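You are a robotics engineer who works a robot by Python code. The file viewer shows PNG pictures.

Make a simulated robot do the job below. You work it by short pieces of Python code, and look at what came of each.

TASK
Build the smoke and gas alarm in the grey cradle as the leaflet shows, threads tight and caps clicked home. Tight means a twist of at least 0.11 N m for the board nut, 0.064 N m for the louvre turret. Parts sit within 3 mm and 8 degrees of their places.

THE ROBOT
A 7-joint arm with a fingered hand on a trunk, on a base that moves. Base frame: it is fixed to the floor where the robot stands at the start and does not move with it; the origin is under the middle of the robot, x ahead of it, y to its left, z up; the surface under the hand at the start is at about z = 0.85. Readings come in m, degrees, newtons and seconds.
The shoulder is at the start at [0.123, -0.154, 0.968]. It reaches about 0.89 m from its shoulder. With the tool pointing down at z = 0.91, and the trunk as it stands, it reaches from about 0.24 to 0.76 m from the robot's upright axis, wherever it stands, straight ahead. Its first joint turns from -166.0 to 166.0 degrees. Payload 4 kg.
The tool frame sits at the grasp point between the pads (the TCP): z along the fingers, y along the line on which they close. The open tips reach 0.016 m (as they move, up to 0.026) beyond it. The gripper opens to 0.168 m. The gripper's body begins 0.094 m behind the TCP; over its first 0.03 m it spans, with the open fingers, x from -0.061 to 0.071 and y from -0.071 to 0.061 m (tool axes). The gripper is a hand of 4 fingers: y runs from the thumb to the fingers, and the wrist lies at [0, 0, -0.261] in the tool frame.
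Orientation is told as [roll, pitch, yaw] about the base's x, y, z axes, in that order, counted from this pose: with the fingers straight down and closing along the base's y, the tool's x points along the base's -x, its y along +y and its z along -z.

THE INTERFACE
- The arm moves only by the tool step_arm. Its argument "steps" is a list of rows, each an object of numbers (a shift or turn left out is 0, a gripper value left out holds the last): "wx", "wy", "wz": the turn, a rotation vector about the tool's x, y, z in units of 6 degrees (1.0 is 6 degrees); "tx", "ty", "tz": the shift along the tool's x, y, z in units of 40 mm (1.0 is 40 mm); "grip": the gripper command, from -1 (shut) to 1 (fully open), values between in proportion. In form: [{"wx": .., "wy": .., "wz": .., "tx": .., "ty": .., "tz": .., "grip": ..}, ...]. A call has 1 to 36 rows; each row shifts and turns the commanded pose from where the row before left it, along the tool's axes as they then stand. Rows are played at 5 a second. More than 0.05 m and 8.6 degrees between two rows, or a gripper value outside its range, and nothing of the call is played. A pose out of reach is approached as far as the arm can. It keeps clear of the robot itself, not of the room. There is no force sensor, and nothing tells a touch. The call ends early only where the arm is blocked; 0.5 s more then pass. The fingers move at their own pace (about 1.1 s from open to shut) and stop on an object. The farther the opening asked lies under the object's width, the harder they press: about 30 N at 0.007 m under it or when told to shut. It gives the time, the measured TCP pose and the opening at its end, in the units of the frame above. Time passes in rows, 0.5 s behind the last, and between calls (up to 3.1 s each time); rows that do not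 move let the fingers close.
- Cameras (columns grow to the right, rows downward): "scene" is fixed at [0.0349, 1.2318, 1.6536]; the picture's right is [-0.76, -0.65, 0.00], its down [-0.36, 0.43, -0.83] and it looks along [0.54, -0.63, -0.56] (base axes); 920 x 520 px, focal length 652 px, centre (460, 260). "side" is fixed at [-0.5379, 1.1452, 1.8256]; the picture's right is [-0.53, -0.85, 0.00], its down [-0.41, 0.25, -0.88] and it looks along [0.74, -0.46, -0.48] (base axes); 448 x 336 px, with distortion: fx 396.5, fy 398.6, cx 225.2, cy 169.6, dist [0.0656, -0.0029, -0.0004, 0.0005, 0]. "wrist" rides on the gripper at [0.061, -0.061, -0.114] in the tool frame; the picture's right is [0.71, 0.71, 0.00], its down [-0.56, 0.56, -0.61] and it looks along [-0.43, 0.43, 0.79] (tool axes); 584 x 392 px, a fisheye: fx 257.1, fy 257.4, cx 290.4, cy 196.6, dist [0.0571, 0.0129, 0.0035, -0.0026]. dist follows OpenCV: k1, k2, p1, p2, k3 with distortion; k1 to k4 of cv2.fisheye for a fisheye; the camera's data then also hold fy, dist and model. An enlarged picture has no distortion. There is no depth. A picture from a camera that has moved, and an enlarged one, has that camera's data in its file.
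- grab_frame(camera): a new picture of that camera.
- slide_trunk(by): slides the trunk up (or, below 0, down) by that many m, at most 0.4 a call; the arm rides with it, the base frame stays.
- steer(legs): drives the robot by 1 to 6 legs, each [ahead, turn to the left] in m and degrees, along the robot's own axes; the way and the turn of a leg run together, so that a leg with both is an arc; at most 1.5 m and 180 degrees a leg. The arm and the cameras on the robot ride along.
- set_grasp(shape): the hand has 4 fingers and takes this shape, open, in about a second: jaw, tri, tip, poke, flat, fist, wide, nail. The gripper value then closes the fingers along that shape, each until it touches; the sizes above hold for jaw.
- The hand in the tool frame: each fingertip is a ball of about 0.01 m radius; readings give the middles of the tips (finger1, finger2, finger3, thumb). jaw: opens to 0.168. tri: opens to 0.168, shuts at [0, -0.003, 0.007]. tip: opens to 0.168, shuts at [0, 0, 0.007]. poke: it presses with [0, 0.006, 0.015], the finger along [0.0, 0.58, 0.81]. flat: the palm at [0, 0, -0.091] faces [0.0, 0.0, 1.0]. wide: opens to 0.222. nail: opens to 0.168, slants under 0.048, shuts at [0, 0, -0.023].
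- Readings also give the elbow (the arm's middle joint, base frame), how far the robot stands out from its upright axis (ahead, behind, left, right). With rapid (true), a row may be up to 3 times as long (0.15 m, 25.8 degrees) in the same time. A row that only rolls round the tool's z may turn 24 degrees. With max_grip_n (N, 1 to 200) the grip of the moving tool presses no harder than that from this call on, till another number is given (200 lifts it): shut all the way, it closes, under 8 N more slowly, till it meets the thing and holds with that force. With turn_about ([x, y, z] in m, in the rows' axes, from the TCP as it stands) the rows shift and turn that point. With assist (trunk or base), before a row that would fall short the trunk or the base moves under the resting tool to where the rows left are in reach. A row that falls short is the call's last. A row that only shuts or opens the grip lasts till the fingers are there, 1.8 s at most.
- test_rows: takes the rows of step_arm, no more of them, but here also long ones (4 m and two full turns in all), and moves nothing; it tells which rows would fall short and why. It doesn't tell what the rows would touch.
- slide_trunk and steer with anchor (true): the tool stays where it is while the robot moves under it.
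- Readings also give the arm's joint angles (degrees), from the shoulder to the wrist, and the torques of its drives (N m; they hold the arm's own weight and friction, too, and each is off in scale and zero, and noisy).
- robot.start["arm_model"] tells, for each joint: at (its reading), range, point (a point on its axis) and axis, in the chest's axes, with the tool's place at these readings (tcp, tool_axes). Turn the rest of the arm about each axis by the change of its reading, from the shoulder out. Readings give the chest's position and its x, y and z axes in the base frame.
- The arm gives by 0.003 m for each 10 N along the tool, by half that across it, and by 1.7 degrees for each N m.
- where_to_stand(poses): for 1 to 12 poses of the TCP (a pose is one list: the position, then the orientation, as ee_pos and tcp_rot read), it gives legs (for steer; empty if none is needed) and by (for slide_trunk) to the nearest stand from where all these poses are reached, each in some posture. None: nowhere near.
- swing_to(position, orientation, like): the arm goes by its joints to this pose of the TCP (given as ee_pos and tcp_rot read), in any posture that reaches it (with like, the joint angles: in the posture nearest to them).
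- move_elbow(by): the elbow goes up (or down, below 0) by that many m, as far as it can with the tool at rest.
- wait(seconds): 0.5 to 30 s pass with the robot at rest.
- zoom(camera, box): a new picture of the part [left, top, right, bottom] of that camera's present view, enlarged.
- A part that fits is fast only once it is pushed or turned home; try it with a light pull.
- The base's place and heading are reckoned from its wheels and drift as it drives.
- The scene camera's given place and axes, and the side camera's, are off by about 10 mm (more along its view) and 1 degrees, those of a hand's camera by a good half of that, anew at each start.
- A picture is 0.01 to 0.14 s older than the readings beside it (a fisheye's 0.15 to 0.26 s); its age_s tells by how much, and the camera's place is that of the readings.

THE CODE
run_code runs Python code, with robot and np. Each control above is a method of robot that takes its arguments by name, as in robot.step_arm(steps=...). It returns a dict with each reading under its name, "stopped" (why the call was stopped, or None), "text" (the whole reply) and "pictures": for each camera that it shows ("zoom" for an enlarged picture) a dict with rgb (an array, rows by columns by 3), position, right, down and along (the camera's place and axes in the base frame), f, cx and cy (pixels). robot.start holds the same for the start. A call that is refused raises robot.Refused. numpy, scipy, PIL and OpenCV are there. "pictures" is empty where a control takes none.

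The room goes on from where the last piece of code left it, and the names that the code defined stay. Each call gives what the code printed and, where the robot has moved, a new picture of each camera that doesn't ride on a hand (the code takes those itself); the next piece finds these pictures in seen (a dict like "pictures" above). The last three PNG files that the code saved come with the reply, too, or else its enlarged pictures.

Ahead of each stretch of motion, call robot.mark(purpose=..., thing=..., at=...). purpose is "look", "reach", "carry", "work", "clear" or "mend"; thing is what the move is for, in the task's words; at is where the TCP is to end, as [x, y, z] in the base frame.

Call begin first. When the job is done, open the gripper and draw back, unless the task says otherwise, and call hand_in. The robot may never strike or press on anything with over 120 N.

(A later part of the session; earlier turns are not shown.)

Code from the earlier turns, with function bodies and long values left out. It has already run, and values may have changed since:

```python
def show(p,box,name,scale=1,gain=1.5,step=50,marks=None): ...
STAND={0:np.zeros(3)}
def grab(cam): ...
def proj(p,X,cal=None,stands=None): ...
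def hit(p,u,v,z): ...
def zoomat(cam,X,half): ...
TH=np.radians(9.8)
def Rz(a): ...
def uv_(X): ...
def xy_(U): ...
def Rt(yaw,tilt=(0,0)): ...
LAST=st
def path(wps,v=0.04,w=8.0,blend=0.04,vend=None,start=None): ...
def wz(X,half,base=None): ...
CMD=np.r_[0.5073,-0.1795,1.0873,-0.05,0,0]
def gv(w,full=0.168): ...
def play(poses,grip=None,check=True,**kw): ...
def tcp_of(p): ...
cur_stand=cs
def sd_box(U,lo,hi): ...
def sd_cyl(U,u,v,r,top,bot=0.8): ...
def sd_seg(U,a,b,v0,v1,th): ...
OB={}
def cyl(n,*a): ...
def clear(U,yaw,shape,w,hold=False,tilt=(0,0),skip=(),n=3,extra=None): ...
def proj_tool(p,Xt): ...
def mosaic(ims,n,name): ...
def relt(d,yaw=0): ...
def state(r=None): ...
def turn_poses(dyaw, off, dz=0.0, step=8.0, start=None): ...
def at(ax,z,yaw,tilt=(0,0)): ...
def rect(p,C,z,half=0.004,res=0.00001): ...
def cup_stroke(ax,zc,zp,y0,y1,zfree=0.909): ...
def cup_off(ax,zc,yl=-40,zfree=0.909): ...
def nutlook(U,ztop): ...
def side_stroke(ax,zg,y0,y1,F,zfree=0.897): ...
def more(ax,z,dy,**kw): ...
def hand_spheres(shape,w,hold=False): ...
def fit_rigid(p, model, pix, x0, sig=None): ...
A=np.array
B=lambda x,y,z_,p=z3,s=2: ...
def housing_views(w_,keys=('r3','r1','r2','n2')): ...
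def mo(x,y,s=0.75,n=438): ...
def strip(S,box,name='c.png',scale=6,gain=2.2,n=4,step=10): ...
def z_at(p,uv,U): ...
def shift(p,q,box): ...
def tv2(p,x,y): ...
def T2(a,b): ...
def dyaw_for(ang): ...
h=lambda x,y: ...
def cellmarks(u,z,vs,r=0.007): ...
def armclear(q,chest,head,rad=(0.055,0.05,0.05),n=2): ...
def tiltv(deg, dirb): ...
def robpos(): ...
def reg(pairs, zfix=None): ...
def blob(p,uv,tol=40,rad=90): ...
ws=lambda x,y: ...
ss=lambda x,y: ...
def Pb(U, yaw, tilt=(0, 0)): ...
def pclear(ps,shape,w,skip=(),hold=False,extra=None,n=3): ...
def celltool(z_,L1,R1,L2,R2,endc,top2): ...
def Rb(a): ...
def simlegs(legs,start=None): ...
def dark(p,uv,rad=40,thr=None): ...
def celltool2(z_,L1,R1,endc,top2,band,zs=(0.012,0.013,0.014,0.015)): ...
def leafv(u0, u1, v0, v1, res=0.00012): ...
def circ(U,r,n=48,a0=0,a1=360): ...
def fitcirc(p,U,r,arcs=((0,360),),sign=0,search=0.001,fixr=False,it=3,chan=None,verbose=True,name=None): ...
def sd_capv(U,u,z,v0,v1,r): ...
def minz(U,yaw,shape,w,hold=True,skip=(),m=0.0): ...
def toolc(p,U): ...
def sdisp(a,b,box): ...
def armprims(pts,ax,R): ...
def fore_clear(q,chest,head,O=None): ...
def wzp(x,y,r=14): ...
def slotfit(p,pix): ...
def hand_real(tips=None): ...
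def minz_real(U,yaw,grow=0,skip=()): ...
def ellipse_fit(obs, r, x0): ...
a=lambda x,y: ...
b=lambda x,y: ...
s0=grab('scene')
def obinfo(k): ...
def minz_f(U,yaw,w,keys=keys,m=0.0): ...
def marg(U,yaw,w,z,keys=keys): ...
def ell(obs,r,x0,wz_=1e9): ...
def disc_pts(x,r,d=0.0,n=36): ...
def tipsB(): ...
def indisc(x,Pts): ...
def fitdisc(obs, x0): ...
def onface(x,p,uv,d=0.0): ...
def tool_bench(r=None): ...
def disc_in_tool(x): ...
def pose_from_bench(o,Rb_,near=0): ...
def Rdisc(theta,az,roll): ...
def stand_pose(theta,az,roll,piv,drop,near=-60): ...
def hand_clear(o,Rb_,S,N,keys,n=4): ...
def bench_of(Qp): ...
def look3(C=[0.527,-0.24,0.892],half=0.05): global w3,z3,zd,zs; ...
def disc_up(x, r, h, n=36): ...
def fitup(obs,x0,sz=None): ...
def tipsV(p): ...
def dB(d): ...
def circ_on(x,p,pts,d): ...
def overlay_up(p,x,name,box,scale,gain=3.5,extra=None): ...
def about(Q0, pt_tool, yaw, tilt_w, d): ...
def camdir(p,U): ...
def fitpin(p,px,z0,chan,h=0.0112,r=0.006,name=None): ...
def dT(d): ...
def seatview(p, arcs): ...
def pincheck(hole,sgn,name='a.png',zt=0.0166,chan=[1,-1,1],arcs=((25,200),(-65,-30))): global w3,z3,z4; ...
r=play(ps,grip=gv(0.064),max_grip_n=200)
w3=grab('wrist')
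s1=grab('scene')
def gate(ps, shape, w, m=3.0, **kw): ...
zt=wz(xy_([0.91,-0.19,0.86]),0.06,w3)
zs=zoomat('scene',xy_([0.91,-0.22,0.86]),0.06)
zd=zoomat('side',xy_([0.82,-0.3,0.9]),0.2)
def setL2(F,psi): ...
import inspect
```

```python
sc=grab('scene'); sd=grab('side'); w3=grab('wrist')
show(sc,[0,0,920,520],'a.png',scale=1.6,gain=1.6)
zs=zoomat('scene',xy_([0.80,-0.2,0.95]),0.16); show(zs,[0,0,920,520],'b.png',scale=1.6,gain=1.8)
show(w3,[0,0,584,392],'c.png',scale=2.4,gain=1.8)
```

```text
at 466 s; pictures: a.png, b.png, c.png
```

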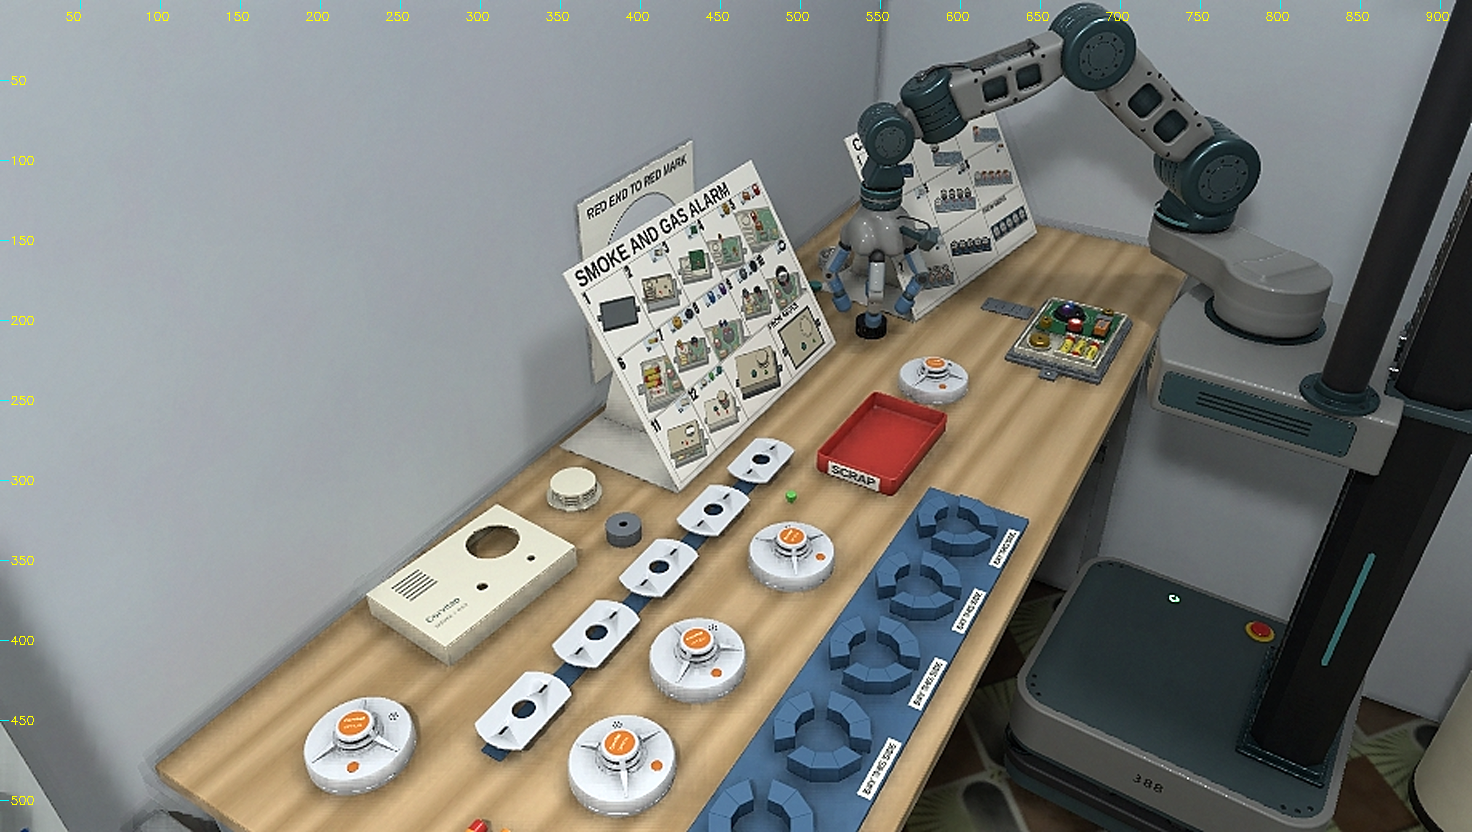

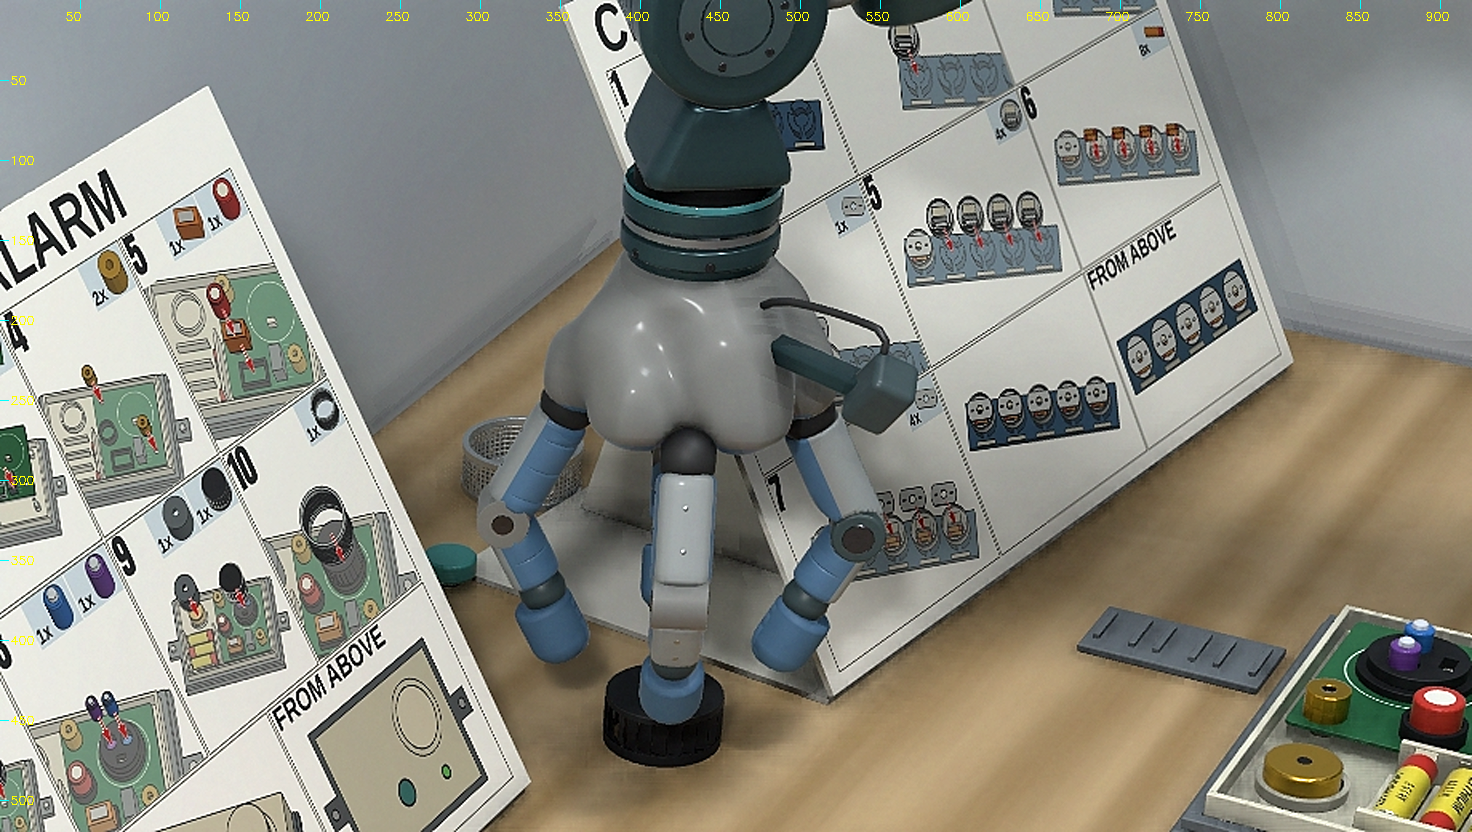

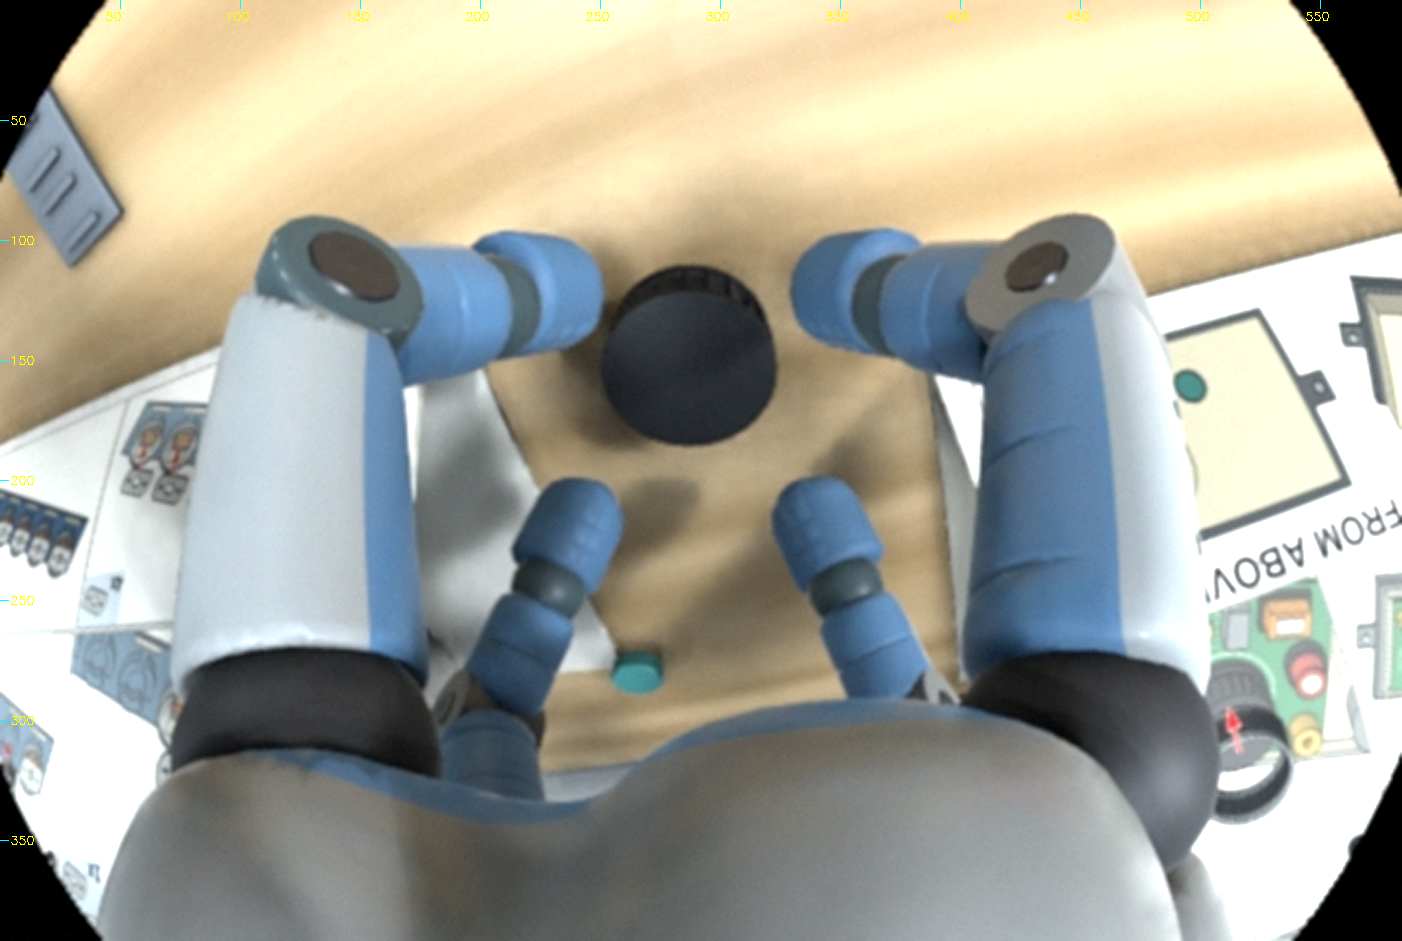

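```python
zt=zoomat('scene',xy_([0.915,-0.19,0.865]),0.04); show(zt,[230,130,690,390],'a.png',scale=3,gain=1.8)
zw=wz(xy_([0.9165,-0.18,0.86]),0.04,w3); show(zw,[0,0,2000,2000],'b.png',scale=1.8,gain=1.6)
z3=wz(xy_([0.7837,-0.1022,0.8732]),0.04,w3)
LAB,rl=fitcirc(z3,[0.7837,-0.1022,0.8732],0.02385,arcs=((-80,80),),sign=1,search=0.003,name='c.png')
print(uv_(tcp_of(z3)[0]))
```

```text
c [ 0.78228 -0.09834  0.8732 ] D mm 47.69 med res 0.052 inl 1.0
[ 0.78035897 -0.09545951  0.90490722]
at 466 s; pictures: a.png, b.png, c.png
```

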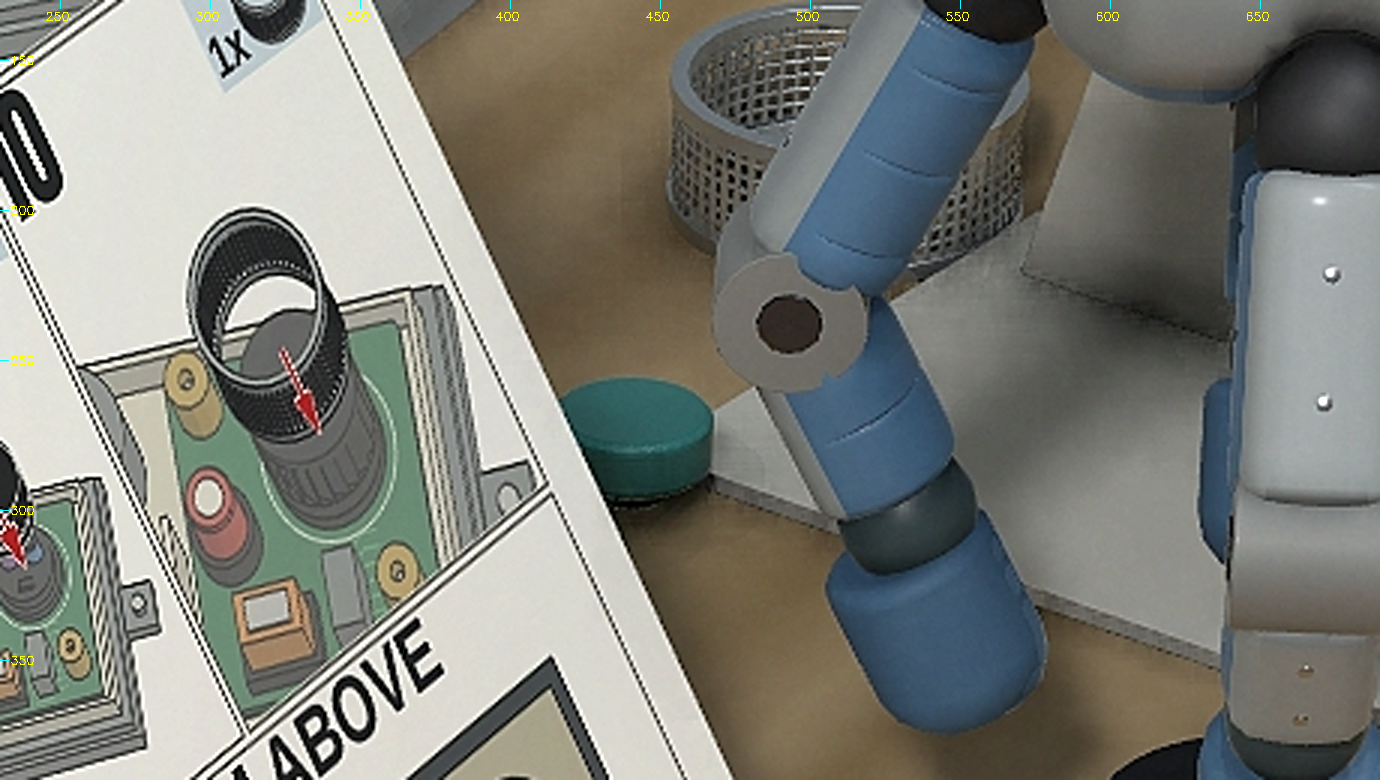

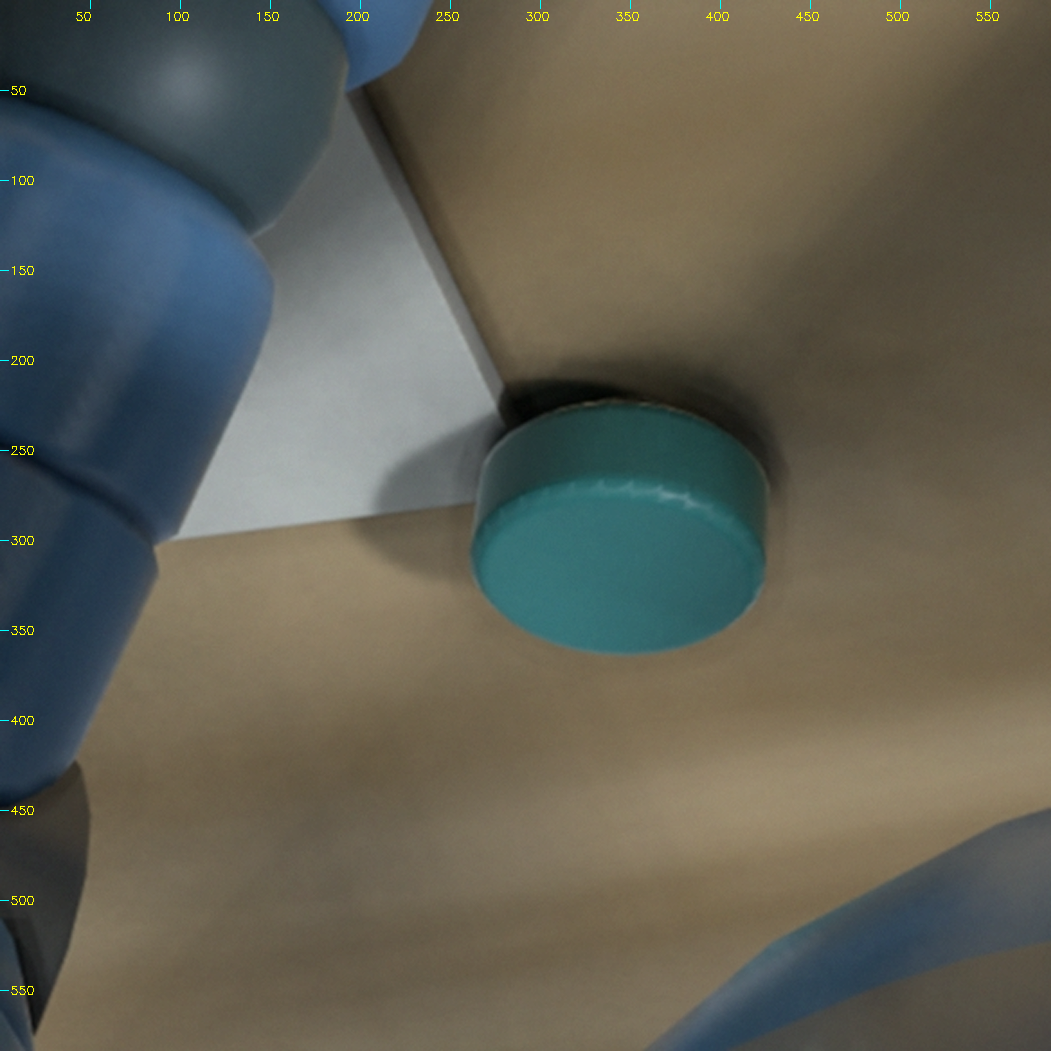

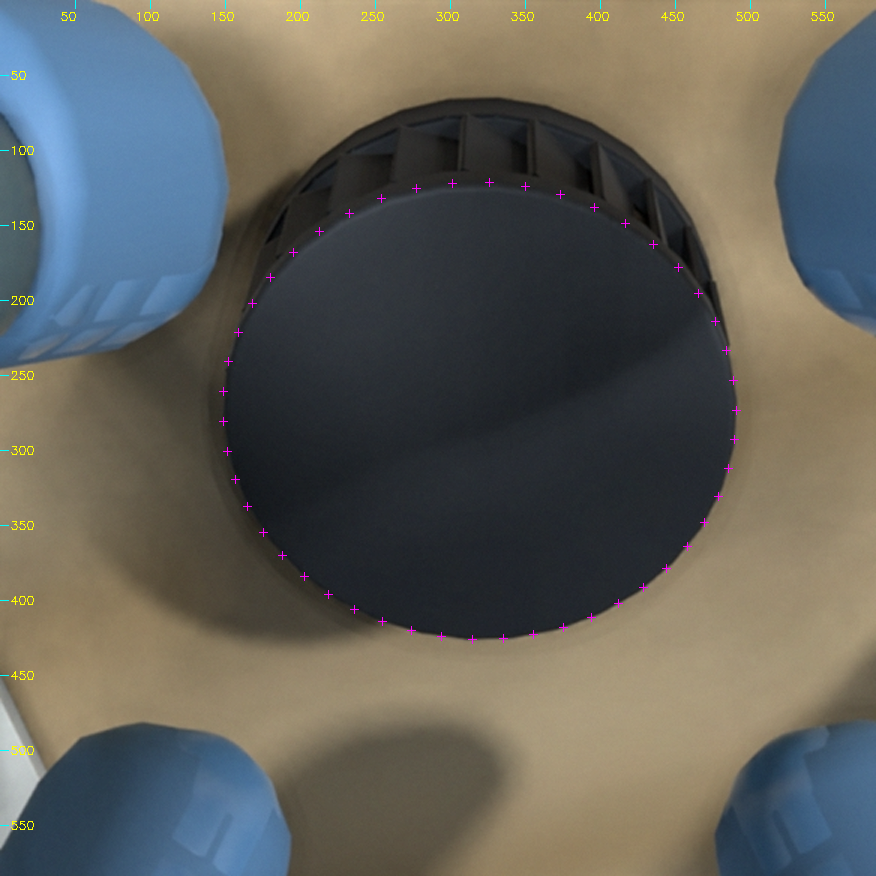

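```python
L2S=((0.186,0.855),(0.119,1.05),-0.345,-0.091,0.003)
setL2([0.736,-0.156],-9)
cyl('lab',*[0.7823,-0.0983],0.024,0.8,0.8732) if False else None
def locL2(C,F,psi):
    c_,s_=np.cos(np.radians(psi)),np.sin(np.radians(psi)); d=C[:,:2]-A(F)
    L=np.stack([d[:,0]*c_+d[:,1]*s_,-d[:,0]*s_+d[:,1]*c_,C[:,2]],-1); a=np.stack([L[:,0],L[:,2]-0.855],-1)
    return np.stack([a@A([0.866,-0.5]),L[:,1],a@A([0.5,0.866])],-1)  # behind, left of edge, up along
def rep(U,yaw,w,tilt=(0,0),F=(0.736,-0.156),psi=-9,thr=0.02):
    S,N=hand_spheres('jaw',w); C=A(U)+S[:,:3]@(Rz(-TH)@Rt(yaw,tilt)).T; L=locL2(C,F,psi)
    for i in range(len(S)):
        if L[i,1]-S[i,3]<thr: print(N[i],(L[i]*1000).round(0),S[i,3])
rep([0.7807,-0.0962,0.905],-55,0.064)
print(clear([0.7807,-0.0962,0.905],-55,'jaw',0.064,n=6))
```

```text
f30 [-20.  29. 156.] 0.013
f31 [ -3.  19. 138.] 0.0135
f32 [  6.  14. 130.] 0.0135
f33 [ 15.   9. 121.] 0.0145
f34 [ 19.  15. 107.] 0.012
f35 [21. 19. 97.] 0.012
f36 [24. 22. 88.] 0.011
f37 [28. 24. 78.] 0.0125
f38 [29. 28. 71.] 0.0115
th2 [-70.  31.  86.] 0.0135
th3 [-68.  27.  73.] 0.0145
th4 [-56.  31.  64.] 0.012
palm [-32.  33. 170.] 0.023
palm [-58.  27. 155.] 0.023
wrist [-62.  66. 178.] 0.047
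[(-0.3, 'L2', 'f33'), (17.0, 'L1', 'f23'), (17.0, 'lab', 'f39'), (43.6, 'L2f', 'f38'), (48.0, 'L1f', 'f29'), (67.7, 'A5', 'f17')]
at 466 s; pictures: none, as the robot has not moved
```

```python
OB['lab']=lambda U: sd_cyl(U,0.7823,-0.0983,0.024,0.8732)
def dense_spheres(w):
    S,N=hand_spheres('jaw',w); S2=[S]; N2=list(N)
    for f in range(4):
        b=f*10
        for t in np.linspace(0,1,12)[1:-1]: S2.append((S[b]*(1-t)+S[b+3]*t)[None]); N2.append(N[b][:2]+'p')
    return np.vstack(S2),N2
def hook(v,yaw,w,z=0.90,tilt=(0,0),F=(0.736,-0.156),psi=-9):
    setL2(F,psi); S,N=dense_spheres(w); Rb_=Rz(-TH)@Rt(yaw,tilt); f3=A([n.startswith('f3') for n in N])
    us=np.arange(0.88,0.68,-0.001); 
    for u in us:
        C=A([u,v,z])+S[:,:3]@Rb_.T; d=OB['L2'](C)-S[:,3]
        if d[f3].min()<0: break
    else: return None
    i=np.where(f3)[0][d[f3].argmin()]; L=locL2(C,F,psi); n=A([L[i,0]-0.004,max(L[i,1],0)]); ang=np.degrees(np.arctan2(n[0],n[1]))
    oth=min((float((OB[k](C)-S[:,3]).min()),k) for k in ('L1','lab','L1f','L2f','A5','A5t','L2s'))
    return round(u,3),N[i],'normal',round(ang),'knuckle v',round(L[23,1]*1000),'z',C[i,2].round(3),'others L2',round(d[~f3].min()*1000),A(N)[~f3][d[~f3].argmin()],round(oth[0]*1000),oth[1]
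for w in (0.09,0.11,0.13):
  for yaw in (-55,-65,-75):
    for v in (-0.09,-0.10):
        print(w,yaw,v,hook(v,yaw,w))
```

```text
0.09 -55 -0.09 (np.float64(0.777), 'f3p', 'normal', 32, 'knuckle v', 10, 'z', np.float64(0.955), 'others L2', 28, np.str_('palm'), 9, 'L1')
0.09 -55 -0.1 (np.float64(0.788), 'f3p', 'normal', 38, 'knuckle v', 2, 'z', np.float64(0.967), 'others L2', 15, np.str_('palm'), 13, 'L1')
0.09 -65 -0.09 (np.float64(0.793), 'f3p', 'normal', 38, 'knuckle v', 6, 'z', np.float64(0.959), 'others L2', 22, np.str_('palm'), 14, 'L1')
0.09 -65 -0.1 (np.float64(0.803), 'f3p', 'normal', 44, 'knuckle v', -2, 'z', np.float64(0.971), 'others L2', 10, np.str_('palm'), 13, 'lab')
0.09 -75 -0.09 (np.float64(0.807), 'f3p', 'normal', 50, 'knuckle v', 4, 'z', np.float64(0.959), 'others L2', 19, np.str_('palm'), 11, 'lab')
0.09 -75 -0.1 (np.float64(0.814), 'f3p', 'normal', 52, 'knuckle v', -5, 'z', np.float64(0.971), 'others L2', 8, np.str_('palm'), 10, 'lab')
0.11 -55 -0.09 (np.float64(0.779), 'f3p', 'normal', 43, 'knuckle v', 8, 'z', np.float64(0.956), 'others L2', 27, np.str_('palm'), 6, 'L1')
0.11 -55 -0.1 (np.float64(0.79), 'f3p', 'normal', 30, 'knuckle v', 0, 'z', np.float64(0.972), 'others L2', 14, np.str_('palm'), 11, 'L1')
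0.11 -65 -0.09 (np.float64(0.795), 'f3p', 'normal', 49, 'knuckle v', 4, 'z', np.float64(0.96), 'others L2', 22, np.str_('palm'), 13, 'L1')
0.11 -65 -0.1 (np.float64(0.804), 'f3p', 'normal', 50, 'knuckle v', -5, 'z', np.float64(0.972), 'others L2', 10, np.str_('palm'), 19, 'lab')
0.11 -75 -0.09 (np.float64(0.809), 'f3p', 'normal', 44, 'knuckle v', 1, 'z', np.float64(0.964), 'others L2', 18, np.str_('palm'), 14, 'lab')
0.11 -75 -0.1 (np.float64(0.816), 'f3p', 'normal', 43, 'knuckle v', -7, 'z', np.float64(0.976), 'others L2', 8, np.str_('palm'), 9, 'L1')
0.13 -55 -0.09 (np.float64(0.78), 'f3p', 'normal', 31, 'knuckle v', 7, 'z', np.float64(0.961), 'others L2', 27, np.str_('palm'), 3, 'L1')
0.13 -55 -0.1 (np.float64(0.791), 'f3p', 'normal', 34, 'knuckle v', -2, 'z', np.float64(0.973), 'others L2', 14, np.str_('palm'), 10, 'L1')
0.13 -65 -0.09 (np.float64(0.796), 'f3p', 'normal', 37, 'knuckle v', 2, 'z', np.float64(0.965), 'others L2', 21, np.str_('palm'), 13, 'L1')
0.13 -65 -0.1 (np.float64(0.804), 'f3p', 'normal', 53, 'knuckle v', -6, 'z', np.float64(0.973), 'others L2', 10, np.str_('palm'), 23, 'L1')
0.13 -75 -0.09 (np.float64(0.81), 'f3p', 'normal', 48, 'knuckle v', 0, 'z', np.float64(0.965), 'others L2', 18, np.str_('palm'), 15, 'L1')
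0.13 -75 -0.1 (np.float64(0.817), 'f3p', 'normal', 47, 'knuckle v', -9, 'z', np.float64(0.976), 'others L2', 8, np.str_('palm'), 9, 'L1')
at 466 s; pictures: none, as the robot has not moved
```

```python
for tl in (10,16):
 for w in (0.10,0.13):
  for yaw in (-62,-70):
    for v in (-0.11,-0.12,-0.13):
        print(tl,w,yaw,v,hook(v,yaw,w,z=0.905,tilt=tiltv(tl,-90)))
```

```text
10 0.1 -62 -0.11 (np.float64(0.804), 'f3p', 'normal', 56, 'knuckle v', -2, 'z', np.float64(0.979), 'others L2', 22, np.str_('palm'), 14, 'lab')
10 0.1 -62 -0.12 (np.float64(0.811), 'f3p', 'normal', 50, 'knuckle v', -11, 'z', np.float64(0.989), 'others L2', 11, np.str_('palm'), 9, 'lab')
10 0.1 -62 -0.13 (np.float64(0.819), 'f3p', 'normal', 45, 'knuckle v', -19, 'z', np.float64(0.999), 'others L2', 0, np.str_('palm'), 6, 'lab')
10 0.1 -70 -0.11 (np.float64(0.815), 'f3p', 'normal', 49, 'knuckle v', -4, 'z', np.float64(0.982), 'others L2', 19, np.str_('palm'), 13, 'L1')
10 0.1 -70 -0.12 (np.float64(0.821), 'f3p', 'normal', 60, 'knuckle v', -13, 'z', np.float64(0.989), 'others L2', 9, np.str_('palm'), 13, 'L1')
10 0.1 -70 -0.13 (np.float64(0.827), 'f3p', 'normal', 53, 'knuckle v', -22, 'z', np.float64(0.999), 'others L2', -1, np.str_('palm'), 14, 'lab')
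10 0.13 -62 -0.11 (np.float64(0.806), 'f3p', 'normal', 45, 'knuckle v', -4, 'z', np.float64(0.984), 'others L2', 21, np.str_('palm'), 20, 'L1')
10 0.13 -62 -0.12 (np.float64(0.812), 'f3p', 'normal', 55, 'knuckle v', -13, 'z', np.float64(0.99), 'others L2', 11, np.str_('palm'), 17, 'lab')
10 0.13 -62 -0.13 (np.float64(0.819), 'f3p', 'normal', 46, 'knuckle v', -21, 'z', np.float64(1.0), 'others L2', 0, np.str_('palm'), 10, 'lab')
10 0.13 -70 -0.11 (np.float64(0.816), 'f3p', 'normal', 55, 'knuckle v', -6, 'z', np.float64(0.984), 'others L2', 19, np.str_('palm'), 11, 'L1')
10 0.13 -70 -0.12 (np.float64(0.822), 'f3p', 'normal', 65, 'knuckle v', -15, 'z', np.float64(0.99), 'others L2', 9, np.str_('palm'), 8, 'L1')
10 0.13 -70 -0.13 (np.float64(0.827), 'f3p', 'normal', 55, 'knuckle v', -24, 'z', np.float64(1.0), 'others L2', -1, np.str_('palm'), 8, 'L1')
16 0.1 -62 -0.11 (np.float64(0.802), 'f3p', 'normal', 55, 'knuckle v', 5, 'z', np.float64(0.978), 'others L2', 24, np.str_('th9'), 10, 'lab')
16 0.1 -62 -0.12 (np.float64(0.808), 'f3p', 'normal', 45, 'knuckle v', -4, 'z', np.float64(0.987), 'others L2', 13, np.str_('th9'), 2, 'lab')
16 0.1 -62 -0.13 (np.float64(0.814), 'f3p', 'normal', 53, 'knuckle v', -13, 'z', np.float64(0.993), 'others L2', 2, np.str_('th9'), 0, 'lab')
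16 0.1 -70 -0.11 (np.float64(0.813), 'f3p', 'normal', 64, 'knuckle v', 2, 'z', np.float64(0.978), 'others L2', 29, np.str_('th9'), 12, 'L1')
16 0.1 -70 -0.12 (np.float64(0.818), 'f3p', 'normal', 54, 'knuckle v', -7, 'z', np.float64(0.987), 'others L2', 18, np.str_('th9'), 10, 'lab')
16 0.1 -70 -0.13 (np.float64(0.823), 'f3p', 'normal', 62, 'knuckle v', -16, 'z', np.float64(0.993), 'others L2', 8, np.str_('th8'), 7, 'lab')
16 0.13 -62 -0.11 (np.float64(0.803), 'f3p', 'normal', 61, 'knuckle v', 3, 'z', np.float64(0.98), 'others L2', 28, np.str_('th9'), 15, 'L1')
16 0.13 -62 -0.12 (np.float64(0.809), 'f3p', 'normal', 50, 'knuckle v', -6, 'z', np.float64(0.989), 'others L2', 18, np.str_('th9'), 12, 'lab')
16 0.13 -62 -0.13 (np.float64(0.815), 'f3p', 'normal', 58, 'knuckle v', -15, 'z', np.float64(0.994), 'others L2', 9, np.str_('th9'), 3, 'lab')
16 0.13 -70 -0.11 (np.float64(0.815), 'f3p', 'normal', 53, 'knuckle v', 1, 'z', np.float64(0.984), 'others L2', 30, np.str_('th9'), 9, 'L1')
16 0.13 -70 -0.12 (np.float64(0.82), 'f3p', 'normal', 60, 'knuckle v', -8, 'z', np.float64(0.989), 'others L2', 19, np.str_('th9'), 6, 'L1')
16 0.13 -70 -0.13 (np.float64(0.824), 'f3p', 'normal', 66, 'knuckle v', -18, 'z', np.float64(0.995), 'others L2', 9, np.str_('th9'), 8, 'L1')
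at 466 s; pictures: none, as the robot has not moved
```

```python
setL2([0.736,-0.156],-9)
print(hook(-0.098,-69,0.11,z=0.90)); setL2([0.736,-0.156],-9)
ps=path([Pb([0.800,-0.094,0.903],-61),Pb([0.816,-0.098,0.900],-69)],v=0.012,w=5,blend=0.01)
ws=np.interp(np.arange(1,len(ps)+1),[0,len(ps)],[0.064,0.11])
for Q,w_ in zip(ps,ws):
    o,_=bench_of(Q); print(o.round(4),clear(o,Q[3]+np.degrees(STAND[cur_stand][2]),'jaw',w_,n=3))
# pull with the stand following
for f in np.linspace(0,1,7):
    psi=-9*(1-f); F=A([0.736,-0.156])+f*A([-0.068,-0.008]); setL2(F,psi)
    U=A([0.809,-0.098,0.90])+f*A([-0.067,-0.010,0]); print(U.round(3),clear(U,-69,'jaw',0.11,n=4))
setL2([0.736,-0.156],-9)
print(LAST['joint_torques'] if 'joint_torques' in LAST else LAST.keys())
```

```text
(np.float64(0.807), 'f3p', 'normal', 44, 'knuckle v', -4, 'z', np.float64(0.972), 'others L2', 11, np.str_('palm'), 16, 'lab')
[ 0.7853 -0.0957  0.9045] [(0.4, 'L2', 'f32'), (13.8, 'L1', 'f23'), (20.7, 'lab', 'th9')]
[ 0.7945 -0.0947  0.9035] [(3.3, 'L2', 'f32'), (12.3, 'L1', 'f23'), (17.5, 'lab', 'th9')]
[ 0.8058 -0.0955  0.9019] [(5.6, 'L2', 'f31'), (13.5, 'lab', 'th9'), (18.2, 'L1', 'f23')]
[ 0.8126 -0.0972  0.9006] [(5.9, 'L2', 'f31'), (11.8, 'lab', 'th9'), (18.6, 'L1', 'f19')]
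[ 0.816 -0.098  0.9  ] [(6.3, 'L2', 'f31'), (11.7, 'lab', 'th9'), (14.6, 'L1', 'f19')]
[ 0.809 -0.098  0.9  ] [(1.2, 'L2', 'f31'), (14.9, 'lab', 'th9'), (20.6, 'L1', 'f19'), (29.2, 'L2f', 'f39')]
[ 0.798 -0.1    0.9  ] [(-0.3, 'L2', 'f31'), (22.8, 'lab', 'th9'), (28.1, 'L1', 'f23'), (28.7, 'L2f', 'f39')]
[ 0.787 -0.101  0.9  ] [(-1.5, 'L2', 'f31'), (28.4, 'L2f', 'f39'), (29.9, 'L1', 'f23'), (32.1, 'lab', 'f19')]
[ 0.776 -0.103  0.9  ] [(-2.4, 'L2', 'f31'), (28.3, 'L2f', 'f39'), (28.8, 'lab', 'f29'), (33.1, 'L1', 'f23')]
[ 0.764 -0.105  0.9  ] [(-2.7, 'L2', 'f31'), (19.7, 'lab', 'f29'), (28.3, 'L2f', 'f39'), (36.7, 'L1', 'f27')]
[ 0.753 -0.106  0.9  ] [(-2.6, 'L2', 'f31'), (12.7, 'lab', 'f29'), (28.3, 'L2f', 'f39'), (40.2, 'L1', 'f27')]
[ 0.742 -0.108  0.9  ] [(-4.3, 'L2', 'palm'), (10.1, 'lab', 'f29'), (28.3, 'L2f', 'f39'), (35.9, 'A5', 'f18')]
dict_keys(['stopped', 'text', 'time_s', 'ee_pos', 'tcp_rot', 'grip_width', 'shape', 'fingertips', 'joint angles', 'joint torques', 'elbow', "joints allow a turn about the tool's z of", 'trunk travel left (down, up)', 'robot x, y, heading', 'stands out', 'chest position', 'chest axes', 'pictures'])
at 466 s; pictures: none, as the robot has not moved
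```

```python
robot.mark(purpose='mend',thing='leaflet stand',at=xy_([0.772,-0.103,0.90]).tolist())
gate(ps[1:],'jaw',ws[1:],m=0)
r=play(ps,grip=[gv(x) for x in ws]); t0=A(r['joint torques'])
ps2=path([Pb([0.790,-0.103,0.900],-69),Pb([0.772,-0.103,0.900],-69)],v=0.007,w=5,blend=0.01)
gate(ps2,'jaw',0.11,skip=('L2',))
r=play(ps2); print(A(r['joint torques'])-t0)
w3=grab('wrist'); show(w3,[0,0,584,392],'c.png',scale=2.4,gain=1.8)
zs=zoomat('scene',xy_([0.80,-0.2,0.95]),0.16); show(zs,[0,0,920,520],'b.png',scale=1.6,gain=1.8)
```

```text
clearance [(-1.0, 'L2', 'f32', 0), (11.7, 'lab', 'th9', 15), (12.0, 'L1', 'f23', 2)]
Traceback (most recent call last):
  File "code327", line 2, in <module>
    gate(ps[1:],'jaw',ws[1:],m=0)
    ~~~~^^^^^^^^^^^^^^^^^^^^^^^^^
  File "code317", line 8, in gate
    if c[0][0]<m: raise RuntimeError('too close')
                  ^^^^^^^^^^^^^^^^^^^^^^^^^^^^^^^
RuntimeError: too close
at 466 s; pictures: none, as the robot has not moved
```

```python
ws=A([0.064,0.070,0.088,0.104,0.11])
gate(ps,'jaw',ws,m=-0.4)
r=play(ps,grip=[gv(x) for x in ws]); t0=A(r['joint torques'])
ps2=path([Pb([0.790,-0.103,0.900],-69),Pb([0.772,-0.103,0.900],-69)],v=0.007,w=5,blend=0.01)
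gate(ps2,'jaw',0.11,skip=('L2',))
r=play(ps2); print(A(r['joint torques'])-t0)
w3=grab('wrist'); show(w3,[0,0,584,392],'c.png',scale=2.4,gain=1.8)
zs=zoomat('scene',xy_([0.80,-0.2,0.95]),0.16); show(zs,[0,0,920,520],'b.png',scale=1.6,gain=1.8)
```

```text
clearance [(0.3, 'L2', 'f33', 0), (11.7, 'lab', 'th9', 19), (13.3, 'L1', 'f23', 6)]
t 467.7 stopped None ee [0.8167, 0.0302, 0.8995] [0.1, 0.1, -70.1] w 0.1094 
 q [30.3, -65.6, 47.2, 69.5, -0.2, 63.1, 21.6] tau [0.75, -0.58, -16.69, -5.46, 0.04, -0.07, -0.08] chest [0.2386, -0.2303, 1.1057]
 meas-cmd mm [-0.3 -0.6 -0.5] deg [-0.12  0.13 -0.06]
clearance [(11.9, 'lab', 'th9', 0), (15.1, 'L1', 'f19', 0), (28.3, 'L2f', 'f39', 17)]
t 469.8 stopped None ee [0.7743, 0.0202, 0.8997] [0.1, 0.1, -70.0] w 0.1094 
 q [35.7, -74.1, 41.6, 79.6, -0.1, 58.7, 24.4] tau [0.56, -0.03, -15.62, -5.3, 0.01, 0.11, 0.03] chest [0.2385, -0.2303, 1.1057]
 meas-cmd mm [ 0.   1.1 -0.3] deg [-0.02  0.13 -0.06]
[-0.19  0.55  1.07  0.16 -0.03  0.18  0.11]
at 470 s; pictures: scene, side, c.png, b.png
```

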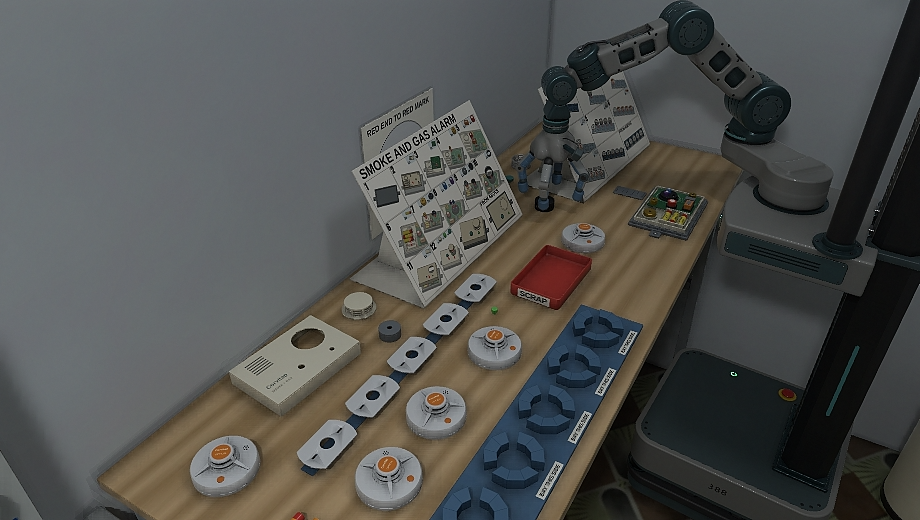

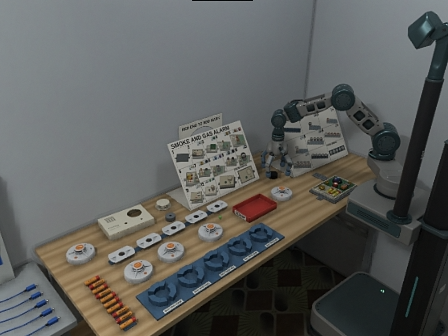

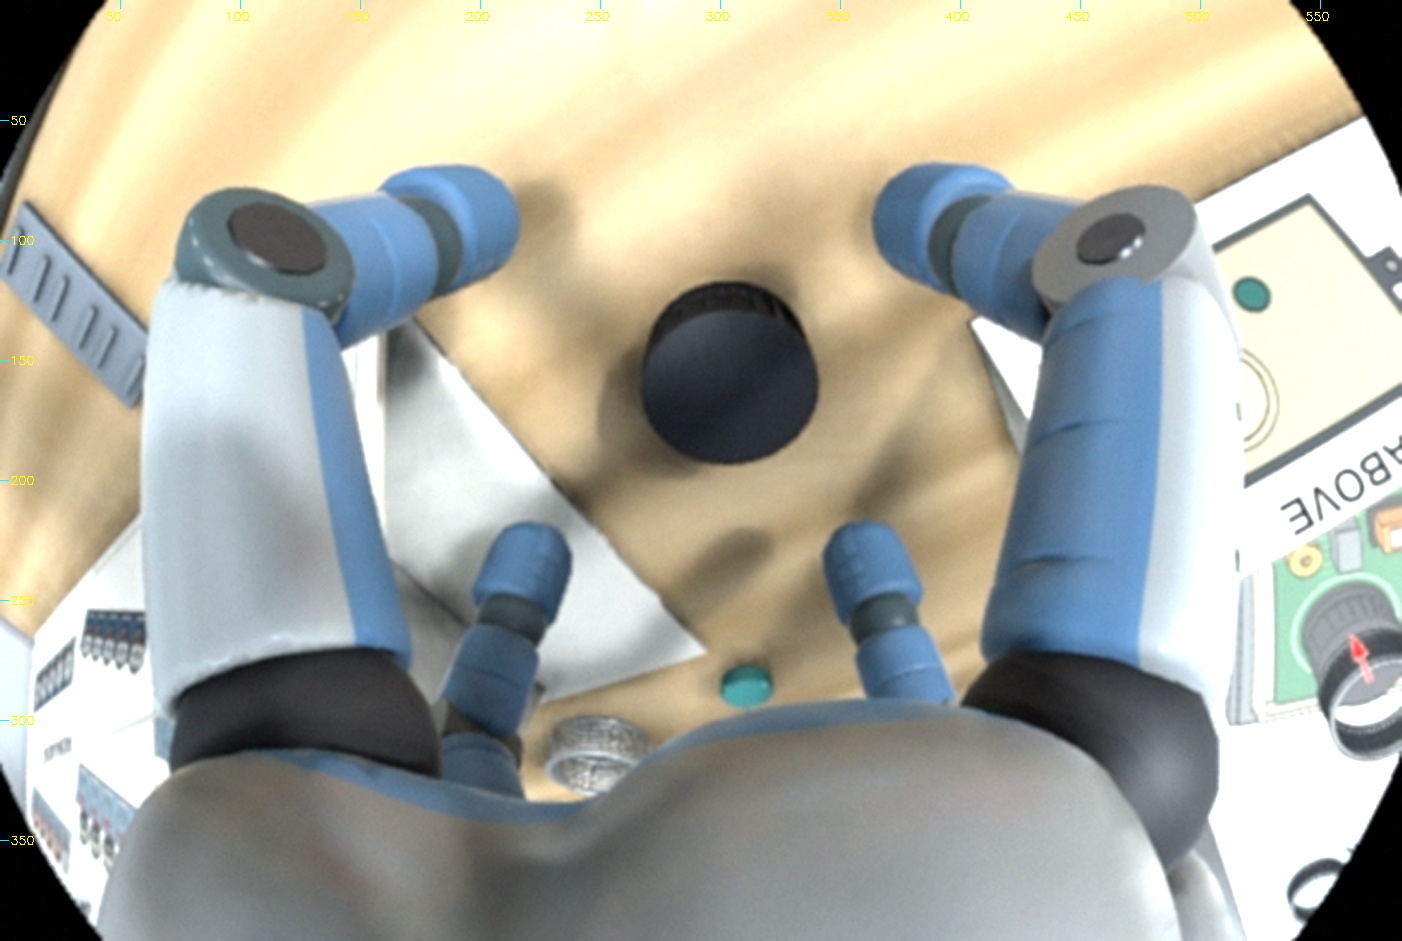

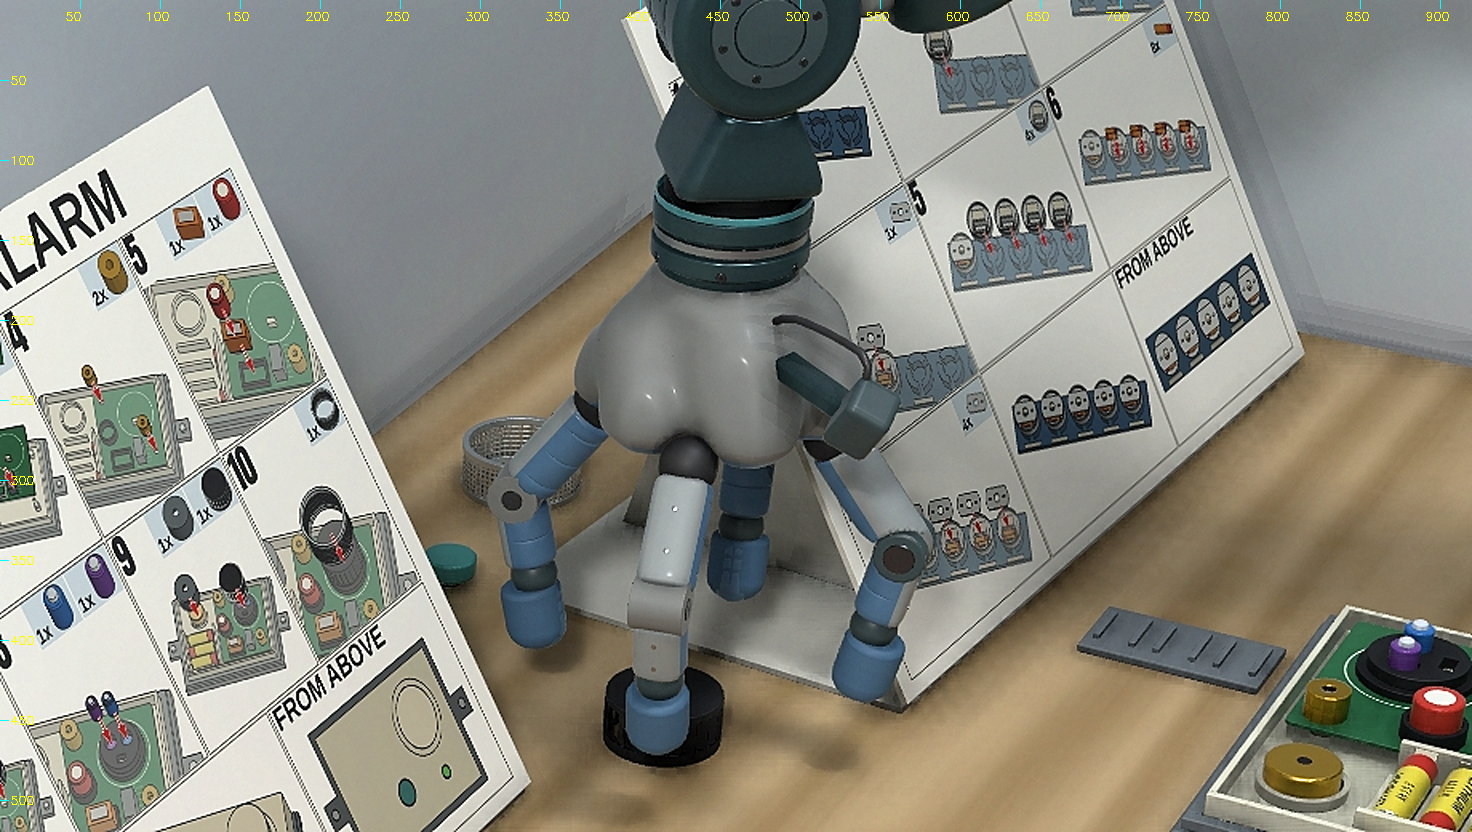

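```python
for px in [(706,652),(600,530),(415,322),(550,698)]:
    print(uv_(hit(w3,(px[0]+.5)/2.4-.5,(px[1]+.5)/2.4-.5,0.855)).round(4))
for px in [(903,706),(1303,357)]:
    print('scene',uv_(hit(zs,(px[0]+.5)/1.6-.5,(px[1]+.5)/1.6-.5,0.855)).round(4))
zme=wz(xy_([0.937,-0.285,0.865]),0.05,w3); show(zme,[0,0,2000,2000],'a.png',scale=1.6,gain=1.3)
zte=wz(xy_([0.9165,-0.176,0.862]),0.03,w3); show(zte,[0,0,2000,2000],'b.png',scale=1.4,gain=1.6)
wm1=w3
```

```text
[ 0.8921 -0.1791  0.855 ]
[ 0.8107 -0.1703  0.855 ]
[ 0.717  -0.1646  0.855 ]
[ 0.8838 -0.2644  0.855 ]
scene [ 0.706  -0.1698  0.855 ]
scene [ 0.6674 -0.5855  0.855 ]
at 470 s; pictures: a.png, b.png
```

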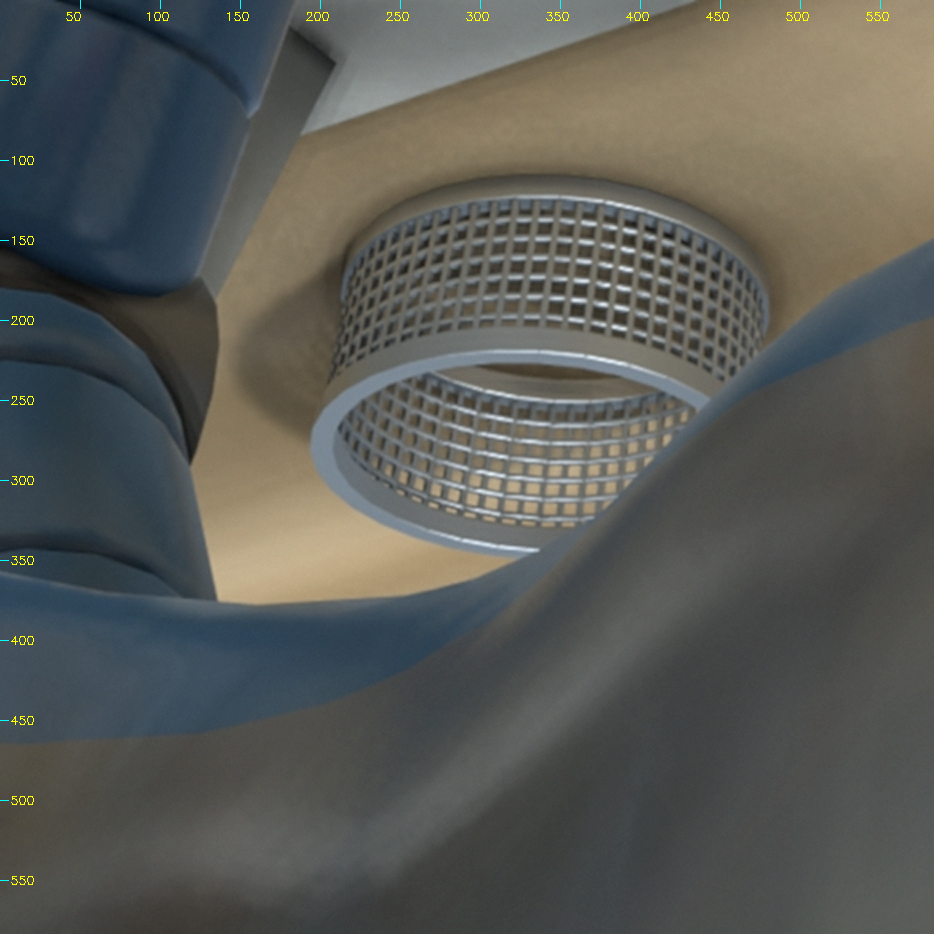

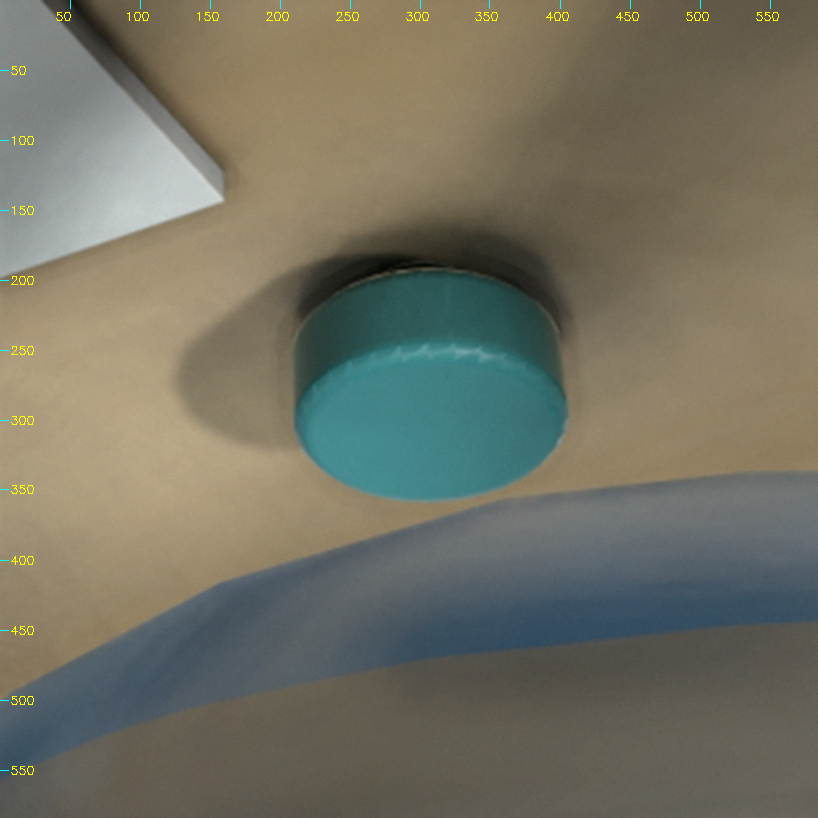

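```python
robot.mark(purpose='mend',thing='leaflet stand',at=xy_([0.736,-0.101,0.90]).tolist())
setL2([0.666,-0.161],0); print(clear([0.736,-0.101,0.9],-69,'jaw',0.11,n=4))
ps2=path([Pb([0.736,-0.101,0.900],-69)],v=0.007,w=5,blend=0.01)
gate(ps2,'jaw',0.11,skip=('L2',))
r=play(ps2); print(A(r['joint torques'])-t0)
w3=grab('wrist'); show(w3,[0,0,584,392],'c.png',scale=2.4,gain=1.3)
zs=zoomat('scene',xy_([0.80,-0.2,0.95]),0.16); show(zs,[0,0,920,520],'b.png',scale=1.6,gain=1.8)
```

```text
[(-6.0, 'L2', 'f31'), (10.1, 'lab', 'f29'), (28.3, 'L2f', 'f39'), (29.2, 'A5', 'f18')]
clearance [(10.1, 'lab', 'f29', 20), (28.3, 'L2f', 'f39', 0), (29.2, 'A5', 'f18', 27)]
t 471.7 stopped None ee [0.7377, 0.0152, 0.8987] [0.1, 0.1, -70.0] w 0.1096 
 q [38.6, -80.2, 37.5, 86.8, -0.1, 55.6, 27.7] tau [0.16, 0.4, -14.54, -5.4, -0.03, 0.11, 0.04] chest [0.2385, -0.2302, 1.1057]
 meas-cmd mm [-0.7 -0.3 -1.3] deg [-0.02  0.13 -0.06]
[-0.59  0.98  2.15  0.06 -0.07  0.18  0.12]
at 472 s; pictures: scene, side, c.png, b.png
```

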